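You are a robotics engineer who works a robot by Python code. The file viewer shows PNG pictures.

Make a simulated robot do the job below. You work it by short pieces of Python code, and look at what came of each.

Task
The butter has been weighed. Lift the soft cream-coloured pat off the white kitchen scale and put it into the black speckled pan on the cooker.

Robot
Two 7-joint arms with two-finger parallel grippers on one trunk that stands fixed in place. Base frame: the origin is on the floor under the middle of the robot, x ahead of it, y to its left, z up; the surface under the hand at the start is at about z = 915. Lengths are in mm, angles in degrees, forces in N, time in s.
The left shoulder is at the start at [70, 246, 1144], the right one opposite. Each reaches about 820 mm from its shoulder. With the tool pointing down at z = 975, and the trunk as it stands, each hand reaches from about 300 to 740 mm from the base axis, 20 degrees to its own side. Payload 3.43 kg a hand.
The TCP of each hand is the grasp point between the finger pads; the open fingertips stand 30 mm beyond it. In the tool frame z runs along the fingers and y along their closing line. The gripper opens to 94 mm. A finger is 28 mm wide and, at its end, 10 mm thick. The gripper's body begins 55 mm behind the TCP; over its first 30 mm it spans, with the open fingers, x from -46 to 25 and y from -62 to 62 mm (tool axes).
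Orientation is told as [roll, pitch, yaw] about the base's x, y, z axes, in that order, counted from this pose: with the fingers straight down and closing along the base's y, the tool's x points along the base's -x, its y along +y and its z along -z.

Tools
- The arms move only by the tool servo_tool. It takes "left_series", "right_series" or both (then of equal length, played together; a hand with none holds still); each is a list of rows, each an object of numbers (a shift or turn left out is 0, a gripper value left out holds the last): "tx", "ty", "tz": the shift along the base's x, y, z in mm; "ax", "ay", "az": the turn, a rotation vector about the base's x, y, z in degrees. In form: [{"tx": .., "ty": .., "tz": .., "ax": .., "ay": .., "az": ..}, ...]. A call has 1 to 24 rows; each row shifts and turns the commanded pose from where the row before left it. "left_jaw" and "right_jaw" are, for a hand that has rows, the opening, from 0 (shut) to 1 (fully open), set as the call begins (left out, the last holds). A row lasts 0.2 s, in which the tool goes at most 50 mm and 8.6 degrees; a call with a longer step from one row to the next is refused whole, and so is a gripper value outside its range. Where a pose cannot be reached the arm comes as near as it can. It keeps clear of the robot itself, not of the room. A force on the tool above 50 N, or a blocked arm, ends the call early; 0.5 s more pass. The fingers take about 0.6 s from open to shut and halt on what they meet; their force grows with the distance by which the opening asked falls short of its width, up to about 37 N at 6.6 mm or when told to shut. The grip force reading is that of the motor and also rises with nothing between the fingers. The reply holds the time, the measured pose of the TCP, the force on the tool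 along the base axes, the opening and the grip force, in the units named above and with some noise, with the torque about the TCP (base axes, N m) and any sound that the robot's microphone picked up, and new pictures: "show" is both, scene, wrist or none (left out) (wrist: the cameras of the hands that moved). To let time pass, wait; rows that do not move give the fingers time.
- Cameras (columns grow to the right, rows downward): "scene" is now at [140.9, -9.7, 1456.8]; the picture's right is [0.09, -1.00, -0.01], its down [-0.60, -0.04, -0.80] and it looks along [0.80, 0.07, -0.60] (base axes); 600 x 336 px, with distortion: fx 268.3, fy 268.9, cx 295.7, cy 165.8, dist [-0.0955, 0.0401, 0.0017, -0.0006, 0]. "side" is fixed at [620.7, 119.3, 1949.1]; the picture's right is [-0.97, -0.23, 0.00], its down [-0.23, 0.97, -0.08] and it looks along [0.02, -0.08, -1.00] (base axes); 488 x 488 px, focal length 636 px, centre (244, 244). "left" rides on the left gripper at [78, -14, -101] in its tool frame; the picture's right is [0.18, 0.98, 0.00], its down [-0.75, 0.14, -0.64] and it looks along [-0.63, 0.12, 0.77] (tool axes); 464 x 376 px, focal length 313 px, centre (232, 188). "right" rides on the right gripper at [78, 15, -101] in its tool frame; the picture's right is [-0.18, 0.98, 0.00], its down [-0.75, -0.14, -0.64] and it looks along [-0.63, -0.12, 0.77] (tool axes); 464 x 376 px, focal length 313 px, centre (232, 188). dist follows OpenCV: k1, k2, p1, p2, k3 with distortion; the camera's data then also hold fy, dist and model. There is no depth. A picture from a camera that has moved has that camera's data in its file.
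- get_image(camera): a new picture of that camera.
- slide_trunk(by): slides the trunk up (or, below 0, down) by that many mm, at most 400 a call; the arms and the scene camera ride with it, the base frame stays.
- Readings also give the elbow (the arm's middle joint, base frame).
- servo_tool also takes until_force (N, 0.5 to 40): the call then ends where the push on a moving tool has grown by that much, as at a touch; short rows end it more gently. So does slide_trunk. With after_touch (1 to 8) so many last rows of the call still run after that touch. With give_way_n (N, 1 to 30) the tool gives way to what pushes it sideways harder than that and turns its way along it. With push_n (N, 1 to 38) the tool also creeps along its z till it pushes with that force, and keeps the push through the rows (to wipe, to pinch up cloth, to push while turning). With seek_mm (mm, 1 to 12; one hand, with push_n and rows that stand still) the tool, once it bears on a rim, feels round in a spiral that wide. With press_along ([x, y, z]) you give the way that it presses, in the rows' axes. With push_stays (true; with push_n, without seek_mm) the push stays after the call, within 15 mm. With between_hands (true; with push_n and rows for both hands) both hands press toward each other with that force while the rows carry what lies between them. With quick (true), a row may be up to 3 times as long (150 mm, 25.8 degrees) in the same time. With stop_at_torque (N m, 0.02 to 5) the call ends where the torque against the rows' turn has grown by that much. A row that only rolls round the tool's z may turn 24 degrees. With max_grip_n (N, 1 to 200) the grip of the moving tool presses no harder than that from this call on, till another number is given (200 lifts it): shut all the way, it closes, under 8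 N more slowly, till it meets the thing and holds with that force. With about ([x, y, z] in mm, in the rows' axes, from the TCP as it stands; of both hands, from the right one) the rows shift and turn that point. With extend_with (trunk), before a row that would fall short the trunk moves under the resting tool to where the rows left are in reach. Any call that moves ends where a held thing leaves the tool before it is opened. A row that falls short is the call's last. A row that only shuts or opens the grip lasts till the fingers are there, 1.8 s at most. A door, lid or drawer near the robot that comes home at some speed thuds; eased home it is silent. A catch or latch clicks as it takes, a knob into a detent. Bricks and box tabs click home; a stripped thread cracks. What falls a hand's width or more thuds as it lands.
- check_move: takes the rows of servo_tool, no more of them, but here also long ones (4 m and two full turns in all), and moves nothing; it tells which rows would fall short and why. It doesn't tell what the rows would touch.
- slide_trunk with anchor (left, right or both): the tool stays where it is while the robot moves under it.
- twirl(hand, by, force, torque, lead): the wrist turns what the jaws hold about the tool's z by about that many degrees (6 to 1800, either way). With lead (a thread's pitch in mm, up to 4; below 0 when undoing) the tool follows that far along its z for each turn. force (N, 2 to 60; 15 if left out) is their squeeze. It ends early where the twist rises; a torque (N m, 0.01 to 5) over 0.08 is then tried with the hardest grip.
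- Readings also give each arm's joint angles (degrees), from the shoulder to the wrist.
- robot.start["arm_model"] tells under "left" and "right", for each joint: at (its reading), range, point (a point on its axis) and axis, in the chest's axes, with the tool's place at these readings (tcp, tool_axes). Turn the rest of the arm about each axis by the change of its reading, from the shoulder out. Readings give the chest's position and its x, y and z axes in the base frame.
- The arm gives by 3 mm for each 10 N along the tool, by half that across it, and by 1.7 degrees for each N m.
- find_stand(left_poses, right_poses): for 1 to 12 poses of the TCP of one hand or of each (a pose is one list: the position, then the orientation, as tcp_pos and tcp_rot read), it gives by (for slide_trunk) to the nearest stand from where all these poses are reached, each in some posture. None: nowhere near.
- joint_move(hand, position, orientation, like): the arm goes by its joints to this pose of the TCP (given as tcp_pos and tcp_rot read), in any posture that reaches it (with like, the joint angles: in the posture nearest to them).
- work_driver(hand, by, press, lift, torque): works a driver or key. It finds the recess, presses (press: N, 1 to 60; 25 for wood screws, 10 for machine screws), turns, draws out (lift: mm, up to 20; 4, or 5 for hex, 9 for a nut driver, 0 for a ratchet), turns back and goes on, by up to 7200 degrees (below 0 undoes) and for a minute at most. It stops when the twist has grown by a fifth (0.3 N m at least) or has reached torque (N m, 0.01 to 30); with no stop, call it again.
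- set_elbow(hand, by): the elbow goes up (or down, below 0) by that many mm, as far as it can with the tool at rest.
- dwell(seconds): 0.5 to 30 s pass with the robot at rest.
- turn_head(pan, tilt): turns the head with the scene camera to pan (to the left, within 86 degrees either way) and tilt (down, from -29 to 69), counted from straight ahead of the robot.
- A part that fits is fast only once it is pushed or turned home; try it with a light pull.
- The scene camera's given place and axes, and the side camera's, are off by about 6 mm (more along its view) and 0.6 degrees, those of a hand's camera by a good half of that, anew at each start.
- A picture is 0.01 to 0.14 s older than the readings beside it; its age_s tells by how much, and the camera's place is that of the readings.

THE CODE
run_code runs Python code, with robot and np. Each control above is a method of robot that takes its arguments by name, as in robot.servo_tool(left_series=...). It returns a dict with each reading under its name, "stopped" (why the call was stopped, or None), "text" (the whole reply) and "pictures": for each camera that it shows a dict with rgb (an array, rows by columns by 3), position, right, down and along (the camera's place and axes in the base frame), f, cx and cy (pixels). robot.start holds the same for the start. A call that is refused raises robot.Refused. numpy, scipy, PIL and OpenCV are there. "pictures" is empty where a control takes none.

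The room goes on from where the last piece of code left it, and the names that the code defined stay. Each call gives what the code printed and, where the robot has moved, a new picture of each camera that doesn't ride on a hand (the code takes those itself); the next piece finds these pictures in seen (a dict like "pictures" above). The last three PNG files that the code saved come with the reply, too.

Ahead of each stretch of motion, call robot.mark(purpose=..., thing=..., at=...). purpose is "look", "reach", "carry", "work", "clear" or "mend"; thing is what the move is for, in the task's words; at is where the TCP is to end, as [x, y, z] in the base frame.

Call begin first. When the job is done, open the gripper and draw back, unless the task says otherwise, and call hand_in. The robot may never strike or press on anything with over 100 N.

Request:
begin()

```text
The code runs in /workdir/runs/start0.
time_s: 0.0
left_tcp_pos: [558.8, 241.1, 1259.3]
left_tcp_rot: [0.0, -0.1, 0.3]
left_force: [0.0, -0.4, -0.1]
left_ft_torque: [0.01, 0.0, 0.03]
left_width: 93.9
left_finger_force: 0.0
left_joint angles: [151.6, 11.7, 17.1, 58.7, 22.1, -117.9, 48.2]
left_elbow: [231.2, 297.6, 1382.9]
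right_tcp_pos: [573.6, -166.4, 1310.2]
right_tcp_rot: [-0.1, -0.2, 0.4]
right_force: [0.2, -1.4, 0.2]
right_ft_torque: [-0.05, 0.0, 0.03]
right_width: 93.9
right_finger_force: 0.0
right_joint angles: [136.2, -4.4, 23.4, 21.8, 50.1, -153.9, 78.4]
right_elbow: [292.4, -212.7, 1331.0]
trunk travel left (down, up): [-724.0, 116.0]
chest position: [-0.0, -13.7, 1145.4]
chest axes: [[1.0, 0.0003, 0.0002], [-0.0003, 0.9999, 0.0118], [-0.0001, -0.0118, 0.9999]]
head pan, tilt: [4.9, 37.1]
at 0 s; pictures: scene, side
```

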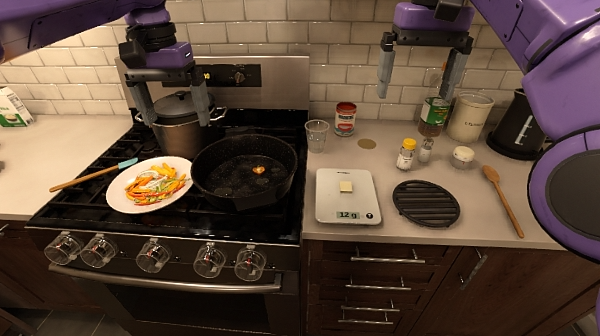

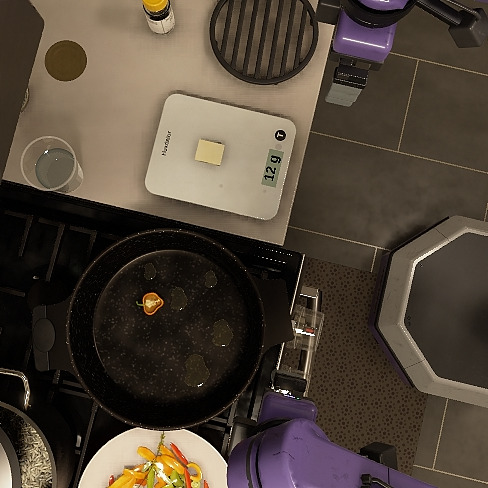

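```python
from PIL import Image
print(robot.start.keys())
for k,v in robot.start['pictures'].items():
    print(k,{a:b for a,b in v.items() if a!='rgb'})
P=dict(robot.start['pictures'])
for c in ['left','right']:
    r=robot.get_image(camera=c)
    print(r.keys())
    P[c]=r['pictures'][c]
    print({a:b for a,b in P[c].items() if a!='rgb'})
def crop(p,box,s,name):
    im=Image.fromarray(p['rgb']).crop(box)
    im=im.resize((im.width*s,im.height*s),Image.BICUBIC); im.save(name)
crop(P['scene'],(170,110,420,240),5,'a.png')
crop(P['side'],(130,80,310,230),6,'b.png')
Image.fromarray(np.hstack([P['left']['rgb'],P['right']['rgb']])).resize((1392,564)).save('c.png')
print(robot.start['arm_model'])
```

```text
dict_keys(['stopped', 'text', 'time_s', 'left_tcp_pos', 'left_tcp_rot', 'left_force', 'left_ft_torque', 'left_width', 'left_finger_force', 'left_joint angles', 'left_elbow', 'right_tcp_pos', 'right_tcp_rot', 'right_force', 'right_ft_torque', 'right_width', 'right_finger_force', 'right_joint angles', 'right_elbow', 'trunk travel left (down, up)', 'chest position', 'chest axes', 'head pan, tilt', 'pictures', 'arm_model'])
scene {'position': array([ 140.9,   -9.7, 1456.8]), 'right': array([ 0.085 , -0.9963, -0.0117]), 'down': array([-0.6006, -0.0418, -0.7985]), 'along': array([ 0.795 ,  0.0749, -0.6019]), 'f': 268.3, 'cx': 295.7, 'cy': 165.8, 'fy': 268.9, 'dist': array([-0.0955,  0.0401,  0.0017, -0.0006,  0.    ]), 'model': 'radial', 'age_s': 0.028}
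right {'position': array([ 494.9, -152.3, 1410. ]), 'right': array([0.1759, 0.9844, 0.0023]), 'down': array([ 0.754 , -0.1362,  0.6426]), 'along': array([ 0.6329, -0.1113, -0.7662]), 'f': 313.2, 'cx': 232.0, 'cy': 188.0, 'age_s': 0.04}
left {'position': array([ 480.9,  225.8, 1358.5]), 'right': array([-1.883e-01,  9.822e-01,  8.000e-04]), 'down': array([0.7524, 0.1437, 0.6429]), 'along': array([ 0.6313,  0.1216, -0.7659]), 'f': 313.2, 'cx': 232.0, 'cy': 188.0, 'age_s': 0.042}
side {'position': array([ 620.7,  119.3, 1949.1]), 'right': array([-0.9727, -0.2321,  0.    ]), 'down': array([-0.2312,  0.9692, -0.0849]), 'along': array([ 0.0197, -0.0825, -0.9964]), 'f': 636.5, 'cx': 244.0, 'cy': 244.0, 'age_s': 0.065}
dict_keys(['stopped', 'text', 'taken', 'pictures'])
{'position': array([ 480.9,  225.8, 1358.5]), 'right': array([-1.883e-01,  9.822e-01,  8.000e-04]), 'down': array([0.7524, 0.1437, 0.6429]), 'along': array([ 0.6313,  0.1216, -0.7659]), 'f': 313.2, 'cx': 232.0, 'cy': 188.0, 'age_s': 0.042}
dict_keys(['stopped', 'text', 'taken', 'pictures'])
{'position': array([ 494.9, -152.3, 1410. ]), 'right': array([0.1759, 0.9844, 0.0023]), 'down': array([ 0.754 , -0.1362,  0.6426]), 'along': array([ 0.6329, -0.1113, -0.7662]), 'f': 313.2, 'cx': 232.0, 'cy': 188.0, 'age_s': 0.04}
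{'left': {'at': [151.57, 11.66, 17.13, 58.71, 22.14, -117.89, 48.23], 'range': [[-66.0, 170.0], [-23.0, 147.0], [-147.0, 147.0], [2.0, 144.0], [-164.0, 164.0], [-164.0, 164.0], [-172.0, 172.0]], 'point': [[70.2, 190.5, -3.5], [70.2, 259.7, -4.3], [110.7, 278.2, 70.3], [231.0, 312.5, 232.5], [334.8, 307.4, 271.7], [558.7, 275.4, 295.5], [558.8, 274.2, 240.5]], 'axis': [[0.0, -0.9999, 0.0118], [-0.8794, 0.0056, 0.4761], [-0.4663, -0.2123, -0.8588], [0.1671, 0.9322, -0.3212], [-0.9845, 0.1404, -0.1048], [-0.6436, -0.5685, 0.5124], [-0.0011, 0.0225, 0.9998]], 'slides': [False, False, False, False, False, False, False], 'tcp': [558.9, 271.2, 105.5], 'tool_axes': [[-1.0, -0.0048, -0.001], [-0.0048, 0.9997, -0.0225], [0.0011, -0.0225, -0.9998]]}, 'right': {'at': [136.16, -4.44, 23.36, 21.83, 50.1, -153.86, 78.4], 'range': [[-66.0, 170.0], [-23.0, 147.0], [-147.0, 147.0], [2.0, 144.0], [-164.0, 164.0], [-164.0, 164.0], [-172.0, 172.0]], 'point': [[70.2, -163.6, 0.7], [70.2, -232.8, 1.5], [130.2, -225.4, 63.9], [289.1, -196.5, 189.8], [373.2, -182.2, 260.9], [573.3, -131.3, 356.5], [573.4, -132.6, 301.5]], 'axis': [[0.0, -0.9999, 0.0118], [0.7212, -0.0082, -0.6927], [0.6906, 0.0858, 0.7181], [-0.3352, 0.9178, 0.2127], [0.8794, 0.2238, 0.4202], [0.8506, -0.1801, -0.494], [0.0025, -0.023, -0.9997]], 'slides': [False, False, False, False, False, False, False], 'tcp': [573.7, -135.7, 166.5], 'tool_axes': [[-1.0, -0.0065, -0.0024], [-0.0065, 0.9997, -0.0231], [0.0025, -0.023, -0.9997]]}}
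at 0 s; pictures: a.png, b.png, c.png
```

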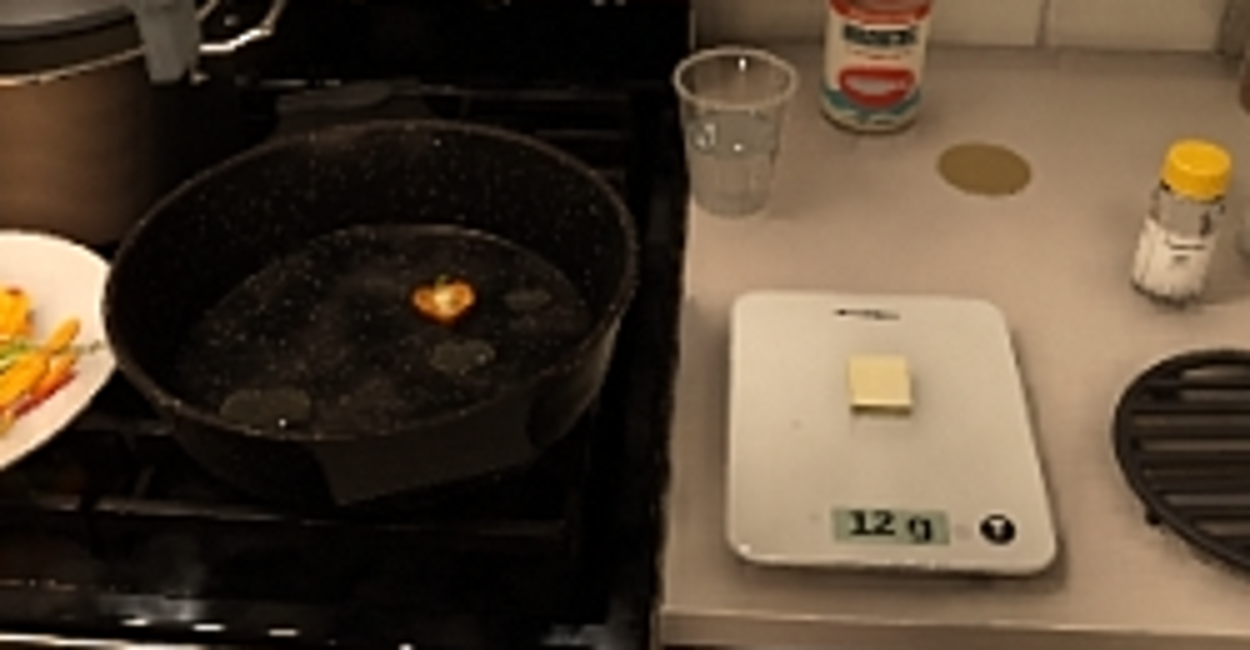

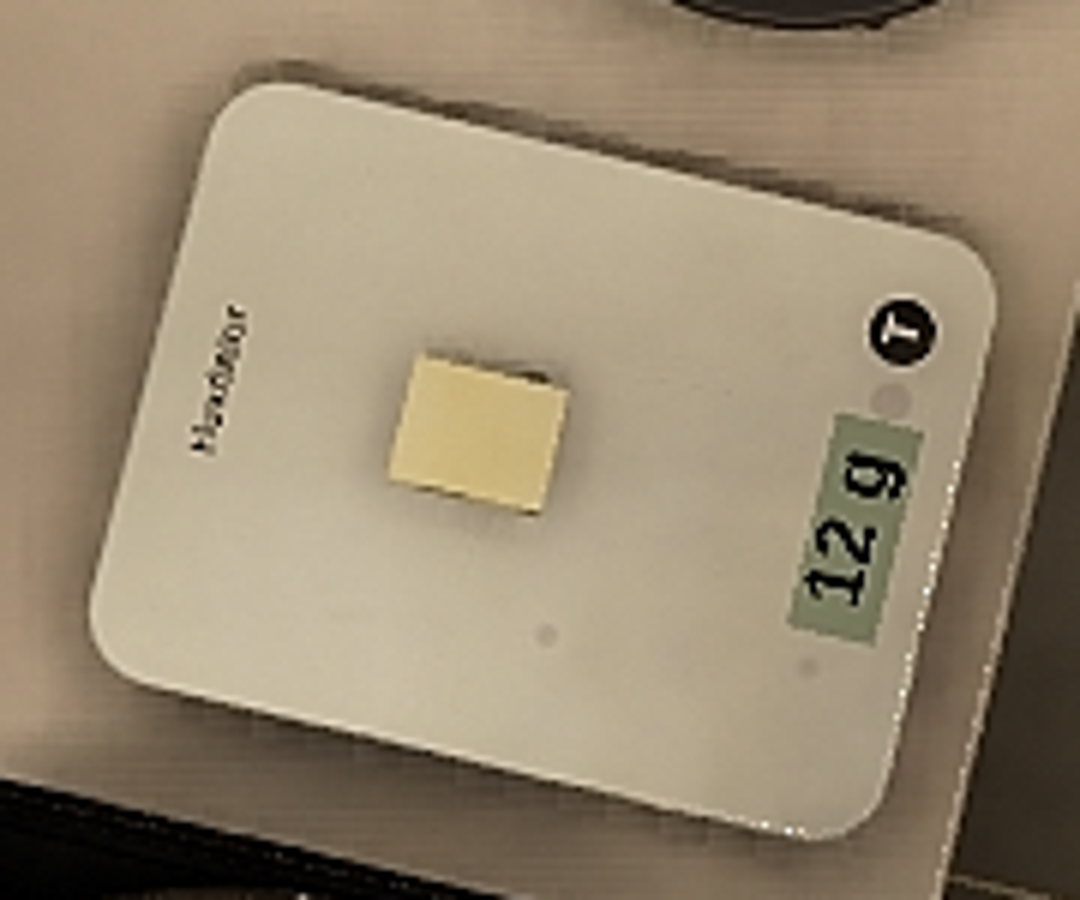

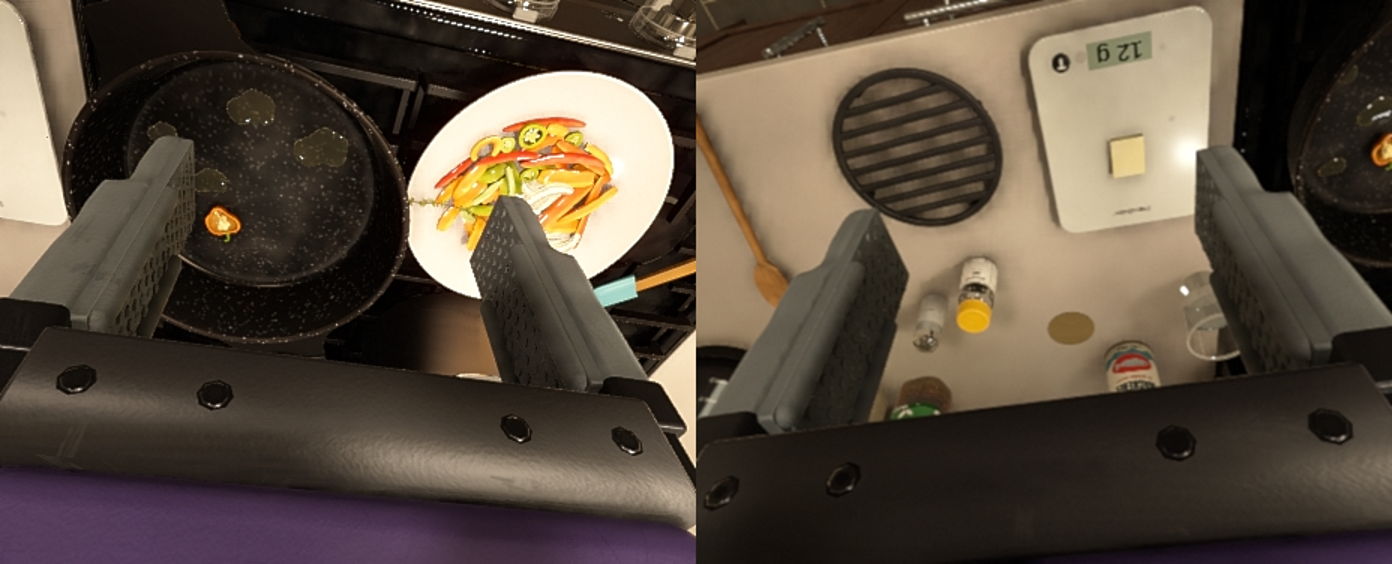

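```python
import cv2
def ray(p,u,v):
    if 'dist' in p:
        K=np.array([[p['f'],0,p['cx']],[0,p['fy'],p['cy']],[0,0,1]])
        x,y=cv2.undistortPoints(np.array([[[u,v]]],float),K,np.array(p['dist'],float))[0,0]
    else:
        x,y=(u-p['cx'])/p['f'],(v-p['cy'])/p['f']
    d=p['along']+x*p['right']+y*p['down']
    return np.array(p['position'],float),d/np.linalg.norm(d)
def onz(p,u,v,z):
    o,d=ray(p,u,v); return o+d*(z-o[2])/d[2]
def tri(obs):
    A=np.zeros((3,3));b=np.zeros(3);R=[ray(*o) for o in obs]
    for o,d in R:
        M=np.eye(3)-np.outer(d,d);A+=M;b+=M@o
    X=np.linalg.solve(A,b)
    return X.round(1),[round(float(np.linalg.norm(np.cross(X-o,d))),1) for o,d in R]
def proj(p,X):
    q=np.array(X,float)-p['position'];x=q@p['right']/(q@p['along']);y=q@p['down']/(q@p['along'])
    if 'dist' in p:
        k1,k2,p1,p2,k3=p['dist'];r2=x*x+y*y;s=1+k1*r2+k2*r2*r2
        x,y=x*s+2*p1*x*y+p2*(r2+2*x*x),y*s+p1*(r2+2*y*y)+2*p2*x*y
    return np.array([p['cx']+p['f']*x,p['cy']+p.get('fy',p['f'])*y])
crop(P['right'],(210,0,360,165),6,'a.png')
crop(P['scene'],(305,160,395,232),12,'b.png')
crop(P['left'],(30,20,290,240),4,'c.png')
```

```text
at 0 s; pictures: a.png, b.png, c.png
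```

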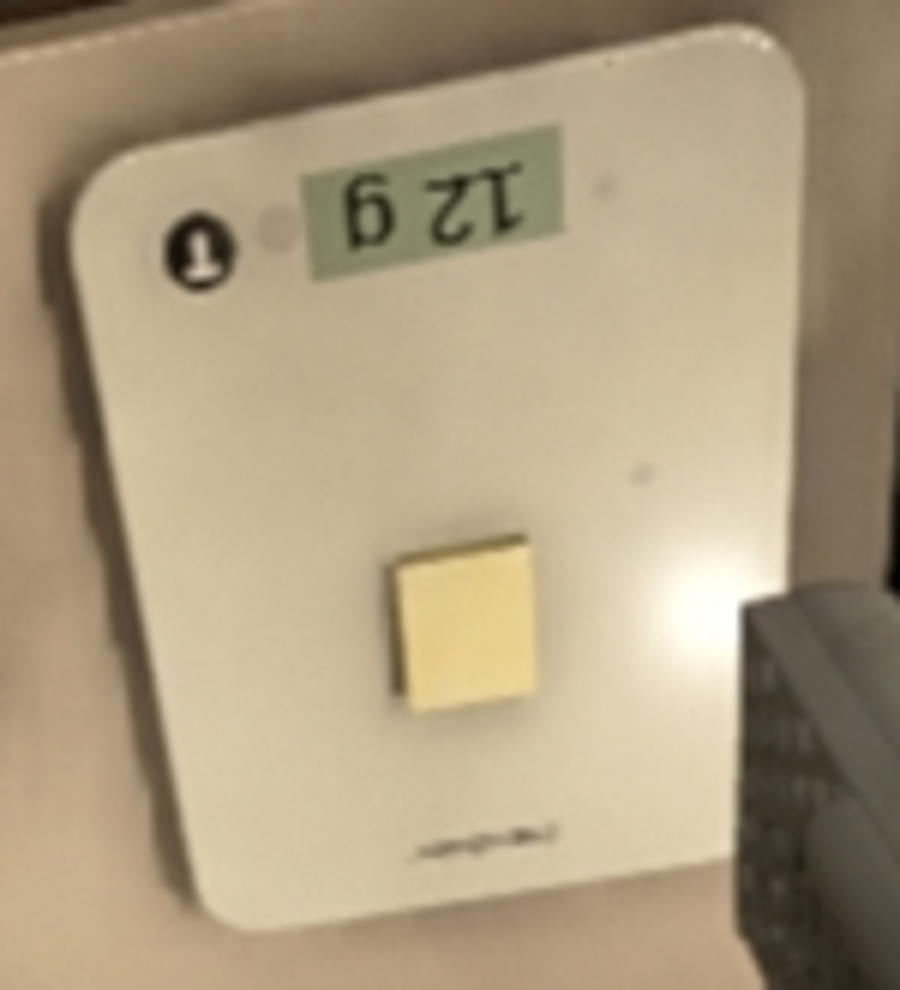

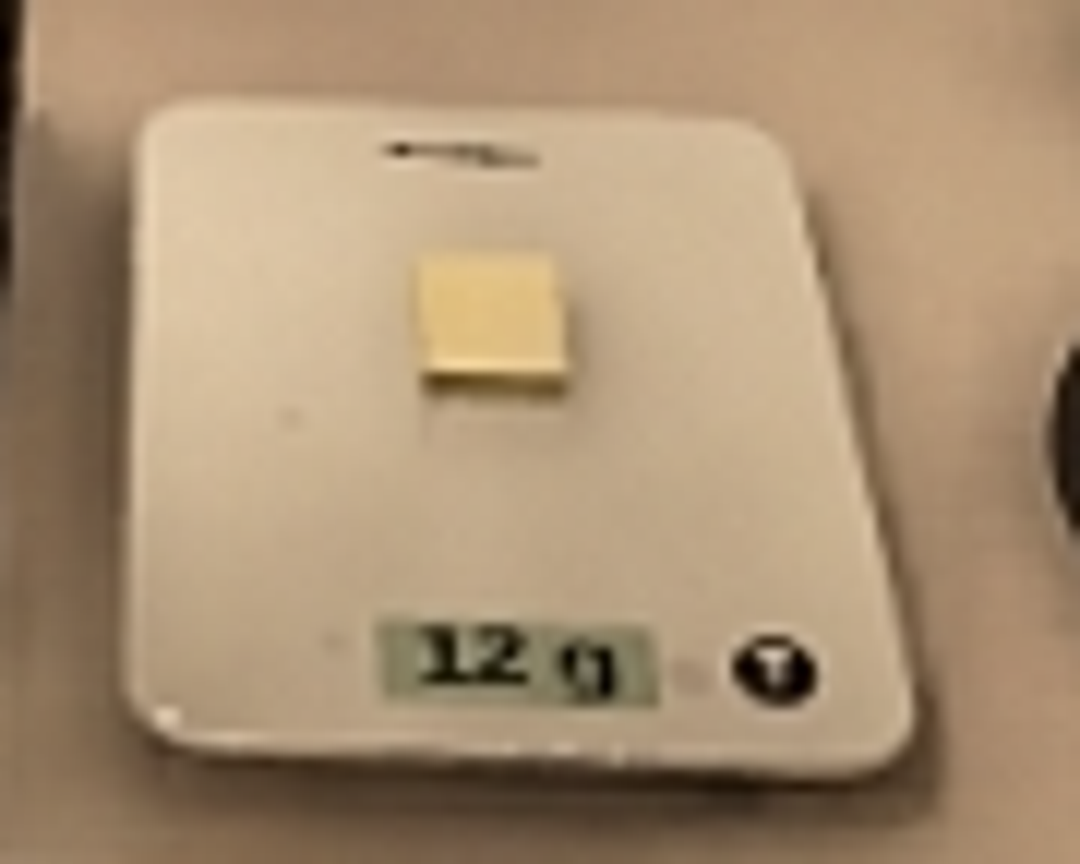

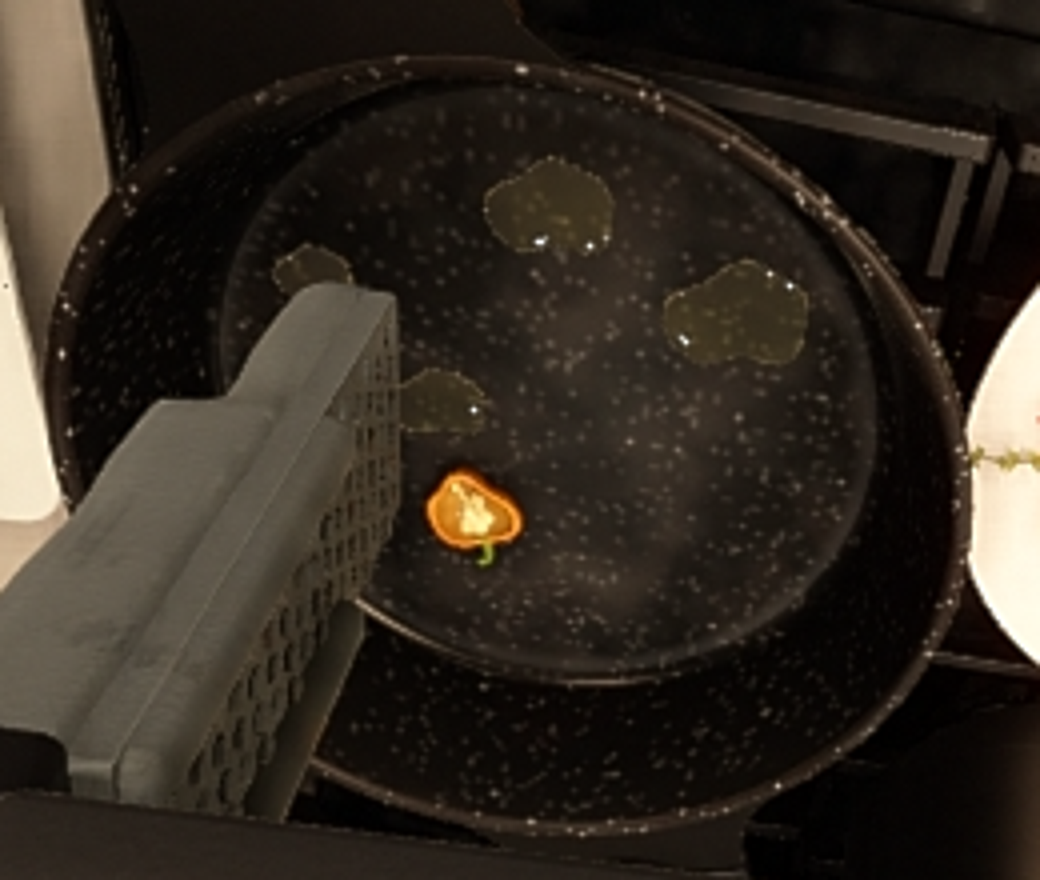

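```python
S=lambda x,y:(P['side'],130+x/6,80+y/6)
R=lambda x,y:(P['right'],210+x/6,0+y/6)
C=lambda x,y:(P['scene'],305+x/12,160+y/12)
pts={'T':[S(902,332),R(200,252),C(775,670)],
'd_near_right':[S(924,432),R(301,177),C(661,708)],
'd_far_right':[S(836,412),R(313,283),C(652,626)],
'd_far_left':[S(787,625),R(565,229),C(379,620)],
'd_near_left':[S(874,646),R(561,124),C(383,700)],
'spot':[S(546,635),R(642,474),C(291,417)],
'b_near_right':[S(570,391),R(398,567),C(570,374)],
'b_near_left':[S(540,513),R(530,544),C(424,370)],
'b_far_left':[S(389,477),R(537,692),C(419,256)],
'b_far_right':[S(419,354),R(412,713),C(555,257)]}
for k,o in pts.items():
    print(k,tri(o),tri(o[:2])[0],tri(o[1:])[0],tri([o[0],o[2]])[0])
crop(P['side'],(20,210,310,445),4,'a.png')
im=np.clip((P['scene']['rgb']/255.)**0.6*255,0,255).astype('uint8')
crop({'rgb':im},(180,120,310,220),8,'b.png')
```

```text
T (array([ 624.4, -154. ,  936.7]), [3.9, 4.0, 2.0]) [ 626.  -156.4  918.9] [ 622.6 -155.5  940.4] [ 624.4 -151.6  939.1]
d_near_right (array([ 612.5, -128.6,  936. ]), [3.6, 4.0, 2.0]) [ 613.7 -130.3  918.8] [ 611.1 -130.2  939.2] [ 612.5 -126.2  938.6]
d_far_right (array([ 636.6, -128.7,  935.4]), [3.8, 3.9, 2.2]) [ 638.3 -130.2  918.5] [ 634.4 -130.3  939.7] [ 636.8 -126.5  937.8]
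d_far_left (array([636.1, -69. , 933.4]), [3.4, 3.7, 2.4]) [637.3 -68.9 918.4] [633.3 -70.9 938.3] [636.4 -67.2 935.9]
d_near_left (array([612.5, -69. , 933.9]), [3.7, 3.6, 2.3]) [613.3 -69.  918.8] [610.9 -71.  937.6] [612.4 -67.1 936.7]
spot (array([698.7, -51. , 934. ]), [3.2, 4.0, 2.7]) [700.7 -50.9 920.6] [695.6 -52.9 938.7] [698.6 -49.  937.3]
b_near_right (array([ 707.3, -115.5,  944.3]), [3.6, 3.8, 2.3]) [ 709.7 -116.4  931.3] [ 704.5 -117.1  948.7] [ 707.  -113.2  947.2]
b_near_left (array([707.6, -81.4, 943.2]), [3.5, 3.7, 2.4]) [709.7 -81.7 931. ] [705.1 -83.3 947.1] [707.2 -79.4 946.2]
b_far_left (array([749.4, -81.7, 943.2]), [3.6, 3.2, 2.2]) [751.6 -81.7 933.5] [747.1 -83.5 946.7] [748.7 -79.8 946. ]
b_far_right (array([ 749.1, -115.4,  944.9]), [3.3, 3.7, 2.2]) [ 751.5 -116.3  934.2] [ 746.5 -116.9  948.6] [ 748.5 -113.2  947.8]
at 0 s; pictures: a.png, b.png
```

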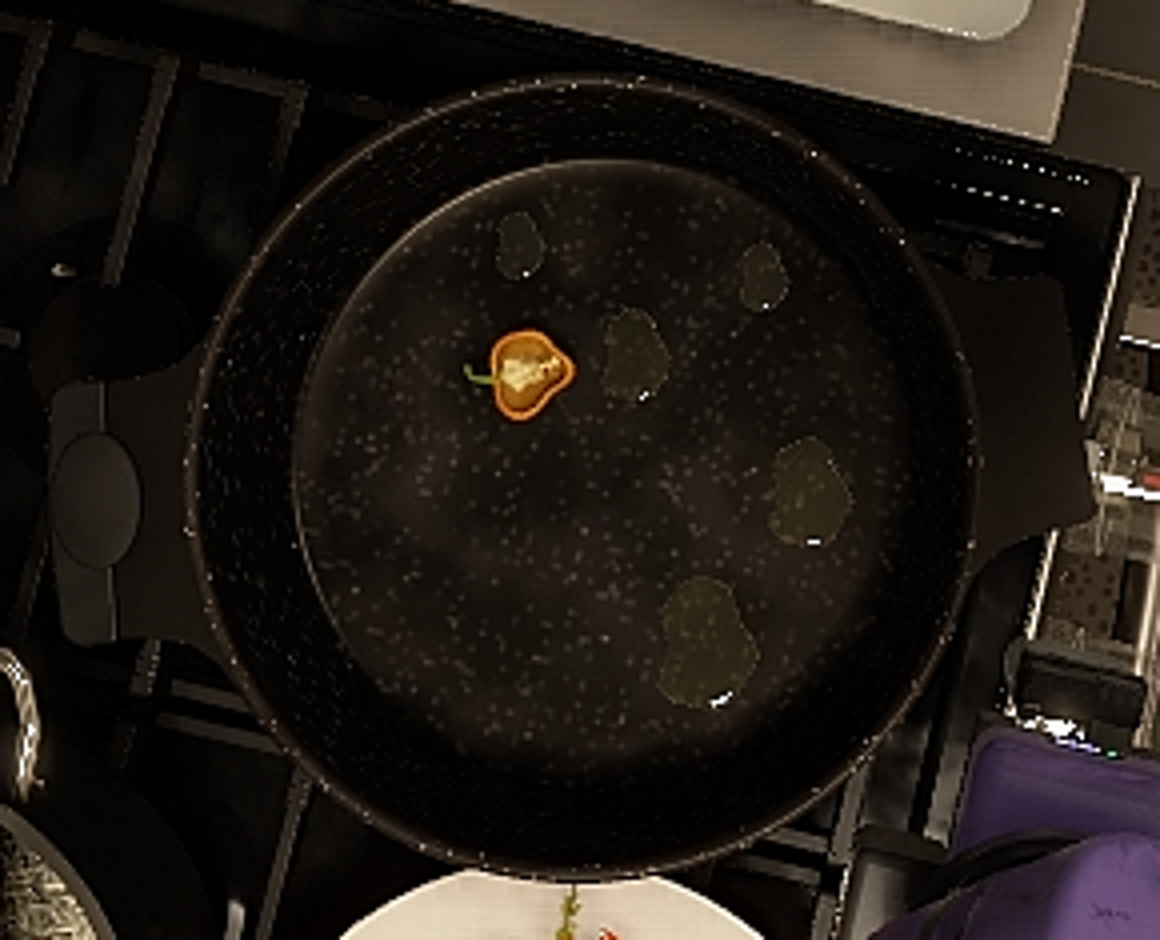

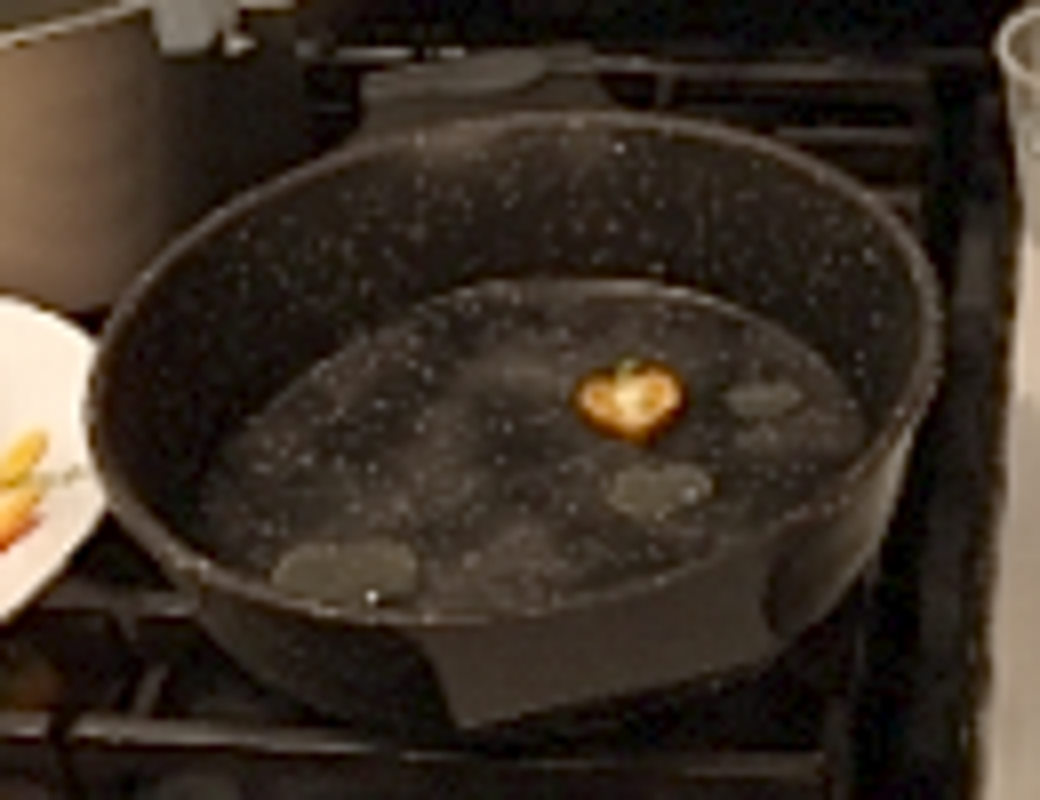

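```python
S2=lambda x,y:(P['side'],20+x/4,210+y/4)
L2=lambda x,y:(P['left'],30+x/4,20+y/4)
C2=lambda x,y:(P['scene'],180+x/8,120+y/8)
pp={'pepper':[S2(528,374),L2(474,512),C2(631,398)],
'oil_mid':[S2(635,354),L2(438,402),C2(658,490)],
'oil_big':[S2(707,645),L2(738,315),C2(345,572)],
'oil3':[S2(810,492),L2(550,207)],
'oil4':[S2(520,245),C2(762,398)]}
for k,o in pp.items(): print(k,tri(o))
from scipy.optimize import least_squares
rim=[S2(600,76),S2(190,490),S2(975,460),S2(570,878),S2(298,206),S2(815,153),S2(868,745),S2(285,752),
L2(520,68),L2(55,380),L2(965,500),L2(580,830),L2(800,185),L2(840,752),L2(260,97),
C2(580,118),C2(92,410),C2(935,330),C2(440,618),C2(190,565),C2(850,475),C2(250,195),C2(830,175)]
def f(x): return [np.linalg.norm(onz(*o,x[2])[:2]-x[:2])-x[3] for o in rim]
s=least_squares(f,[720,150,1010,140]);print(s.x,np.round(s.fun,1))
for o in [S2(600,160),S2(295,480),S2(905,460),S2(600,768),S2(600,465),S2(570,540)]: print(onz(*o,935))
def row(d,a=(0,0,0)): return dict(tx=float(d[0]),ty=float(d[1]),tz=float(d[2]),ax=float(a[0]),ay=float(a[1]),az=float(a[2]))
p0=np.array(robot.start['right_tcp_pos'])
W=[p0,[728,-98,1040],[728,-98,965],[728,-98,1090],[715,160,1090],[715,160,965]]
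r=robot.check_move(right_series=[row(np.subtract(W[i+1],W[i])) for i in range(len(W)-1)])
print(r['text'])
print(robot.find_stand(right_poses=[list(w)+[0,0,0] for w in W[1:]])['text'])
```

```text
pepper (array([752.9, 156.8, 971.3]), [4.1, 5.4, 1.6])
oil_mid (array([716.2, 140.8, 959.6]), [3.7, 4.7, 1.2])
oil_big (array([663.1, 240.6, 961.5]), [4.4, 5.1, 1.0])
oil3 (array([638.8, 175.7, 957.5]), [3.9, 3.9])
oil4 (array([772.5, 112.3, 960.4]), [0.3, 0.3])
[ 718.24479194  184.37282089 1027.57094494  141.17467169] [-0.1  2.6 -2.8  3.8  0.8 -2.5 -0.8  6.3  0.8  2.4 -5.9 -9.2 -0.8 -8.3
  2.6  1.7  1.1  1.3 -0.1  2.2 -1.6  5.5  1.2]
[753.52088465  72.1343435  935.        ]
[840.12161736 223.1791725  935.        ]
[607.44929191 159.59240456 935.        ]
[695.84543717 303.75721533 935.        ]
[724.29810511 189.49215197 935.        ]
[728.71183741 220.7348483  935.        ]
right hand would fall short: row 1, 2, 3, 4, 5 (row 1: the arm is stretched; short by 192.0 mm and 0.0 degrees; no clear posture reaches the last pose from here; with extend_with the robot looks for a place from which the rows are in reach)
by: None
at 0 s; pictures: scene, side
```

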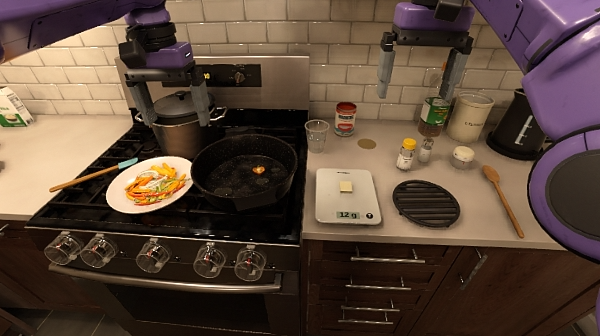

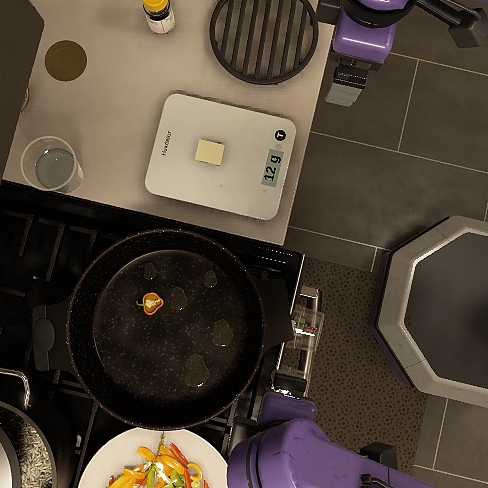

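```python
from scipy.spatial.transform import Rotation as Ro
R0=np.diag([-1.,1,-1])
def Rt(rpy): return Ro.from_euler('xyz',rpy,degrees=True).as_matrix()@R0
def rpy(Rm): return Ro.from_matrix(Rm@R0).as_euler('xyz',degrees=True)
st=robot.start
pl=np.array(st['left_tcp_pos']);Rl=Rt(st['left_tcp_rot'])
def ontool(p,u,v,y,pos,Rm):
    o,d=ray(p,u,v);o=Rm.T@(o-pos);d=Rm.T@d;return (o+d*(y-o[1])/d[1]).round(1)
for x,y in [(397,293),(398,540),(355,600),(245,805),(185,805),(350,430)]: print(ontool(*L2(x,y),-47,pl,Rl))
for x,y in [(499,198),(471,258),(482,300)]: print(ontool(P['left'],x/1.5,y/1.5,47,pl,Rl))
def Rg(tilt,yaw=0,spin=0): return Ro.from_euler('z',yaw,degrees=True).as_matrix()@Ro.from_euler('y',-tilt,degrees=True).as_matrix()@Ro.from_euler('z',spin,degrees=True).as_matrix()@R0
def rows_from(poses):
    return [row(b[0]-a[0],Ro.from_matrix(b[1]@a[1].T).as_rotvec(degrees=True)) for a,b in zip(poses[:-1],poses[1:])]
for tilt in [32,36,40,44]:
  for spin in [0,180,-180]:
    Rm=Rg(tilt,0,spin)
    low=Rm@np.array([14 if spin==0 else -14,0,30])
    g=np.array([728,-98,936])-low
    pre=g+[-20,0,70]
    poses=[(pl,Rl)]+[(pl+(pre-pl)*t,Rg(tilt*t,0,spin*t)) for t in np.linspace(0,1,9)[1:]]+[(g,Rm),(g+[0,0,130],Rm),(g+[20,315,130],Rm),(g+[20,315,25],Rm)]
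    print(tilt,spin,g.round(),robot.check_move(left_series=rows_from(poses))['text'])
crop(P['side'],(300,0,488,120),6,'a.png')
crop(P['scene'],(90,0,250,140),6,'b.png')
crop(P['scene'],(350,0,510,140),6,'c.png')
```

```text
[ 17.6 -47.   25.9]
[-12.1 -47.   23.5]
[ -7.7 -47.    6. ]
[ -4.7 -47.  -26.6]
[  5.5 -47.  -36.2]
[ 11.7 -47.    7.4]
[11.7 47.  33.9]
[-13.6  47.   34.9]
[-15.2  47.   14.3]
32 0 [724. -98. 969.] left hand would fall short: row 8, 9, 10, 11 (row 8: joint 2 at its end (1 is at the shoulder); short by 22.0 mm and 2.0 degrees; another posture of the arm reaches the last pose; with extend_with the robot looks for a place from which the rows are in reach)
32 180 [724. -98. 969.] left hand would fall short: row 6, 7, 8, 9, 10, 11, 12 (row 6: the arm would meet the robot's body; short by 37.0 mm and 16.0 degrees; another posture of the arm reaches the last pose; with extend_with the robot looks for a place from which the rows are in reach)
32 -180 [724. -98. 969.] left hand would fall short: row 8, 9, 10, 11 (row 8: joint 2 at its end (1 is at the shoulder); short by 22.0 mm and 9.0 degrees; another posture of the arm reaches the last pose; with extend_with the robot looks for a place from which the rows are in reach)
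36 0 [722. -98. 968.] left hand would fall short: row 9, 10 (row 9: joint 2 at its end (1 is at the shoulder); short by 62.0 mm and 0.0 degrees; another posture of the arm reaches the last pose; with extend_with the robot looks for a place from which the rows are in reach)
36 180 [722. -98. 968.] left hand would fall short: row 6, 7, 8, 9, 10, 11 (row 6: the arm would meet the robot's body; short by 25.0 mm and 11.0 degrees; another posture of the arm reaches the last pose; with extend_with the robot looks for a place from which the rows are in reach)
36 -180 [722. -98. 968.] left hand would fall short: row 9, 10 (row 9: joint 2 at its end (1 is at the shoulder); short by 48.0 mm and 0.0 degrees; another posture of the arm reaches the last pose; with extend_with the robot looks for a place from which the rows are in reach)
40 0 [719. -98. 968.] left hand would fall short: row 9, 10 (row 9: joint 2 at its end (1 is at the shoulder); short by 13.0 mm and 0.0 degrees; another posture of the arm reaches the last pose; with extend_with the robot looks for a place from which the rows are in reach)
40 180 [719. -98. 968.] left hand would fall short: row 6, 7, 8, 9, 10, 11 (row 6: the arm would meet the robot's body; short by 26.0 mm and 11.0 degrees; another posture of the arm reaches the last pose; with extend_with the robot looks for a place from which the rows are in reach)
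40 -180 [719. -98. 968.] left hand would fall short: row 10 (row 10: joint 2 at its end (1 is at the shoulder); short by 97.0 mm and 0.0 degrees; another posture of the arm reaches the last pose; with extend_with the robot looks for a place from which the rows are in reach)
44 0 [717. -98. 967.] every row is in reach
44 180 [717. -98. 967.] left hand would fall short: row 6, 7, 8, 9, 10, 11 (row 6: the arm would meet the robot's body; short by 27.0 mm and 12.0 degrees; another posture of the arm reaches the last pose; with extend_with the robot looks for a place from which the rows are in reach)
44 -180 [717. -98. 967.] every row is in reach
at 0 s; pictures: scene, side, a.png, b.png, c.png
```

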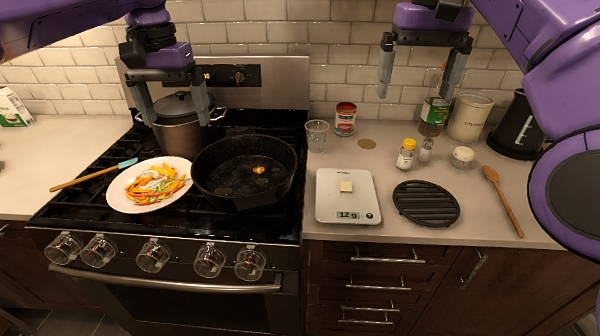

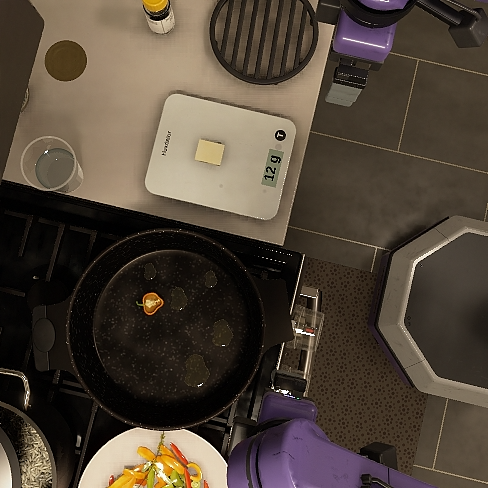

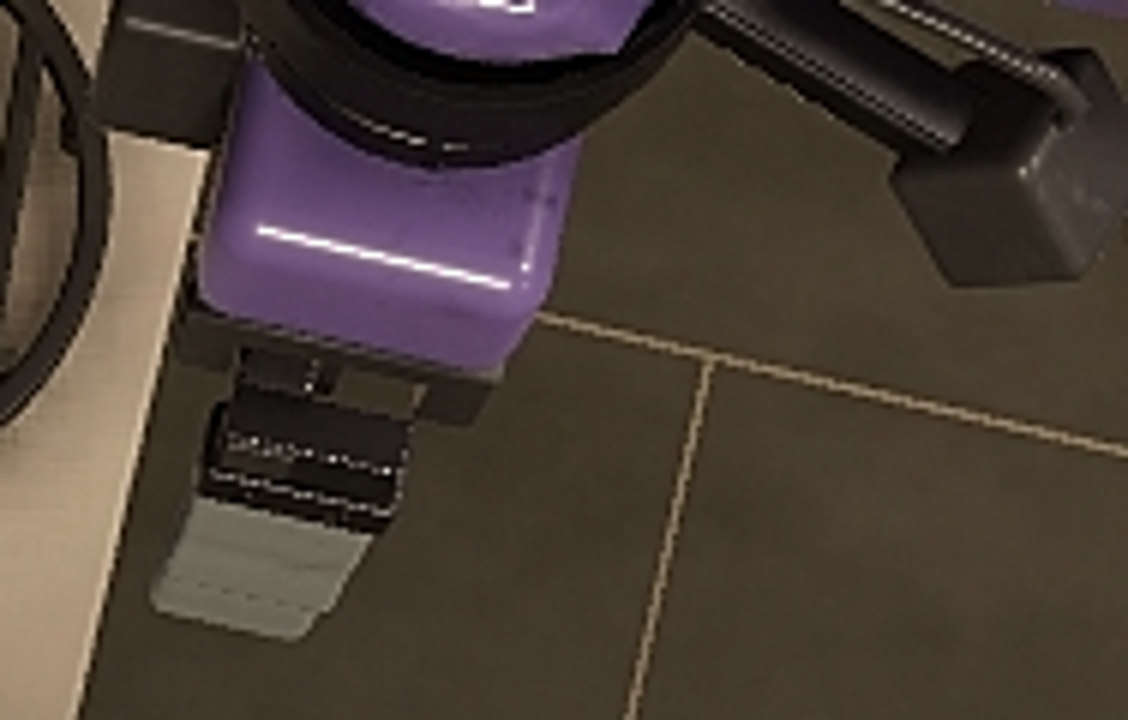

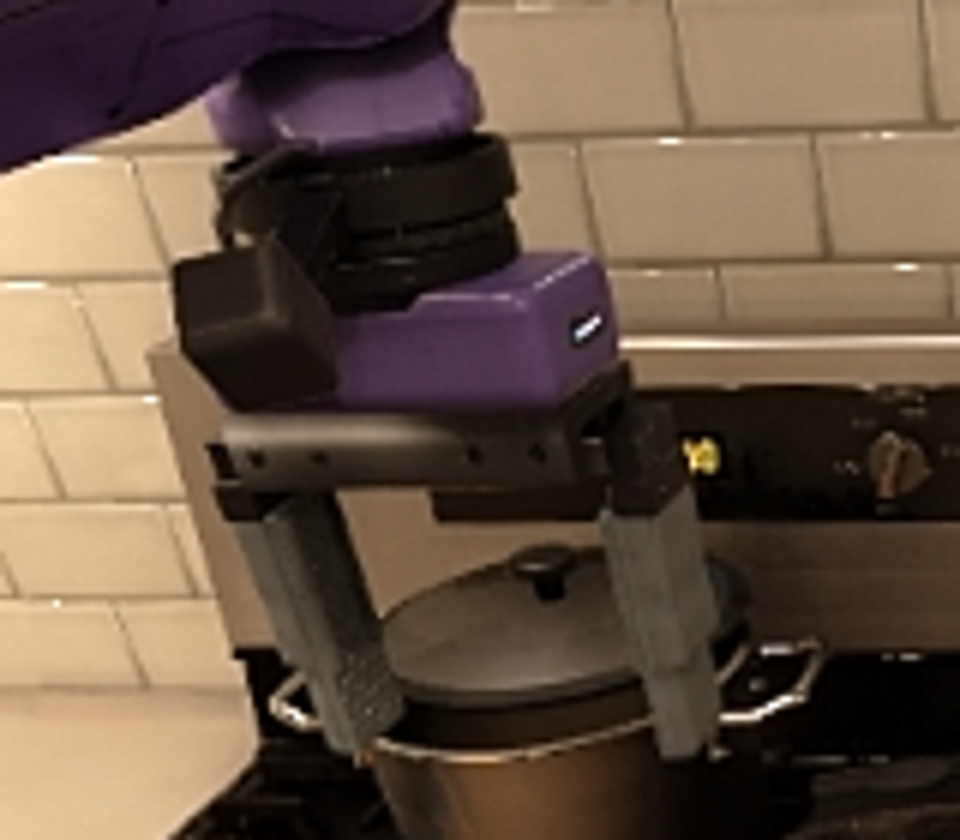

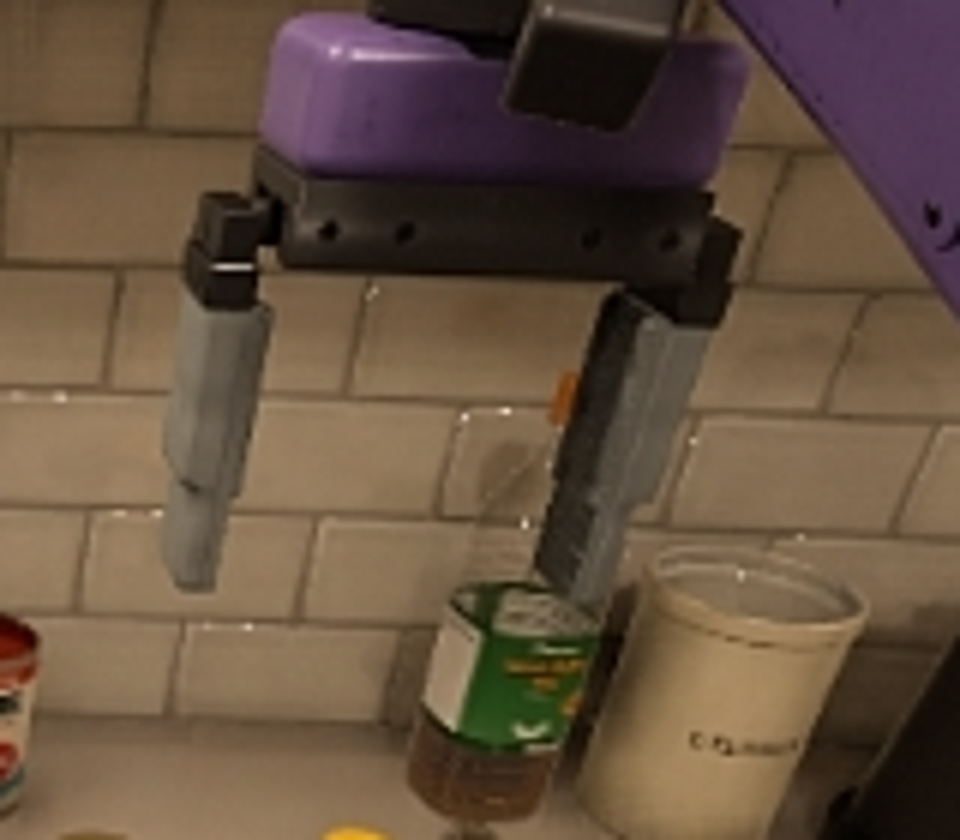

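```python
TILT=45
Rm=Rg(TILT,0,-180)
low=Rm@np.array([-14,0,30]); print(low)
g=np.array([728,-98,936])-low
pre=g+[0,0,50]
def ease(n,k=2):
    w=np.array([min(1,(i+1)/(k+1),(n-i)/(k+1)) for i in range(n)]);return np.cumsum(w)/w.sum()
def bez(Ps,t):
    Ps=[np.array(p,float) for p in Ps]
    while len(Ps)>1: Ps=[a*(1-t)+b*t for a,b in zip(Ps[:-1],Ps[1:])]
    return Ps[0]
ts=ease(24,2)
E=Ro.from_matrix(Rl@R0).as_rotvec()
ctrl=[pl,[610,150,1160],[700,-70,1090],pre]
app=[(pl,Rl)]+[(bez(ctrl,t),Ro.from_rotvec(E*(1-t)).as_matrix()@Rg(TILT*t,0,-180*t)) for t in ts]
rows=rows_from(app)
for (p,Q),r in zip(app[1:],rows):
    w=p-190*Q[:,2];cam=p+Q@[92,-16,-115]
    tips=[p+Q@[a,b,30] for a in(-14,14) for b in (-42,42)]
    print(p.round(),'tipz',round(min(t[2] for t in tips)),'tipymax',round(max(t[1] for t in tips)),'wrist-rf',round(np.linalg.norm(w-[574,-110,max(1280,min(w[2],1450))])),'cam-rf',round(np.linalg.norm(cam-[574,-110,max(1280,cam[2])])),round(np.linalg.norm([r['ax'],r['ay'],r['az']]),2))
print(robot.check_move(left_series=rows)['text'])
for d in [(0,0,0),(8,-8,-5),(-8,-8,-5)]:
    gg=g+d
    ps=app[::2]+[(gg,Rm),(gg+[0,0,50],Rm),(gg+[0,90,120],Rm),(g+[17,326,120],Rm),(g+[17,326,22],Rm)]
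    print(d,robot.check_move(left_series=rows_from(ps))['text'])
```

```text
[ 1.13137085e+01 -1.71450552e-15 -3.11126984e+01]
[ 561.  237. 1255.] tipz 1225 tipymax 279 wrist-rf 347 cam-rf 351 2.82
[ 566.  228. 1246.] tipz 1215 tipymax 271 wrist-rf 338 cam-rf 351 5.63
[ 574.  213. 1233.] tipz 1201 tipymax 258 wrist-rf 324 cam-rf 348 8.45
[ 582.  197. 1220.] tipz 1187 tipymax 242 wrist-rf 308 cam-rf 344 8.45
[ 590.  181. 1208.] tipz 1173 tipymax 224 wrist-rf 291 cam-rf 338 8.45
[ 598.  163. 1196.] tipz 1159 tipymax 204 wrist-rf 273 cam-rf 329 8.45
[ 607.  144. 1184.] tipz 1146 tipymax 183 wrist-rf 254 cam-rf 319 8.45
[ 616.  125. 1172.] tipz 1133 tipymax 160 wrist-rf 235 cam-rf 308 8.44
[ 625.  106. 1161.] tipz 1120 tipymax 136 wrist-rf 216 cam-rf 296 8.44
[ 633.   87. 1150.] tipz 1107 tipymax 112 wrist-rf 196 cam-rf 283 8.44
[ 642.   67. 1139.] tipz 1096 tipymax 87 wrist-rf 177 cam-rf 269 8.44
[ 651.   48. 1128.] tipz 1084 tipymax 62 wrist-rf 158 cam-rf 256 8.44
[ 659.   29. 1118.] tipz 1072 tipymax 49 wrist-rf 139 cam-rf 242 8.44
[ 667.   11. 1107.] tipz 1061 tipymax 36 wrist-rf 121 cam-rf 229 8.44
[ 675.   -7. 1097.] tipz 1050 tipymax 23 wrist-rf 105 cam-rf 216 8.44
[ 682.  -23. 1087.] tipz 1039 tipymax 11 wrist-rf 92 cam-rf 205 8.44
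[ 689.  -39. 1077.] tipz 1029 tipymax -1 wrist-rf 84 cam-rf 195 8.44
[ 695.  -53. 1067.] tipz 1020 tipymax -12 wrist-rf 82 cam-rf 187 8.44
[ 701.  -66. 1057.] tipz 1012 tipymax -23 wrist-rf 85 cam-rf 180 8.44
[ 706.  -77. 1047.] tipz 1005 tipymax -33 wrist-rf 92 cam-rf 176 8.44
[ 710.  -86. 1037.] tipz 998 tipymax -42 wrist-rf 103 cam-rf 173 8.44
[ 714.  -93. 1027.] tipz 992 tipymax -49 wrist-rf 116 cam-rf 173 8.44
[ 716.  -97. 1020.] tipz 988 tipymax -54 wrist-rf 125 cam-rf 174 5.63
[ 717.  -98. 1017.] tipz 986 tipymax -56 wrist-rf 129 cam-rf 174 2.81
every row is in reach
(0, 0, 0) every row is in reach
(8, -8, -5) left hand would fall short: row 13 (row 13: joint 2 at its end (1 is at the shoulder); short by 8.0 mm and 0.0 degrees; another posture of the arm reaches the last pose; with extend_with the robot looks for a place from which the rows are in reach)
(-8, -8, -5) every row is in reach
at 0 s; pictures: scene, side
```

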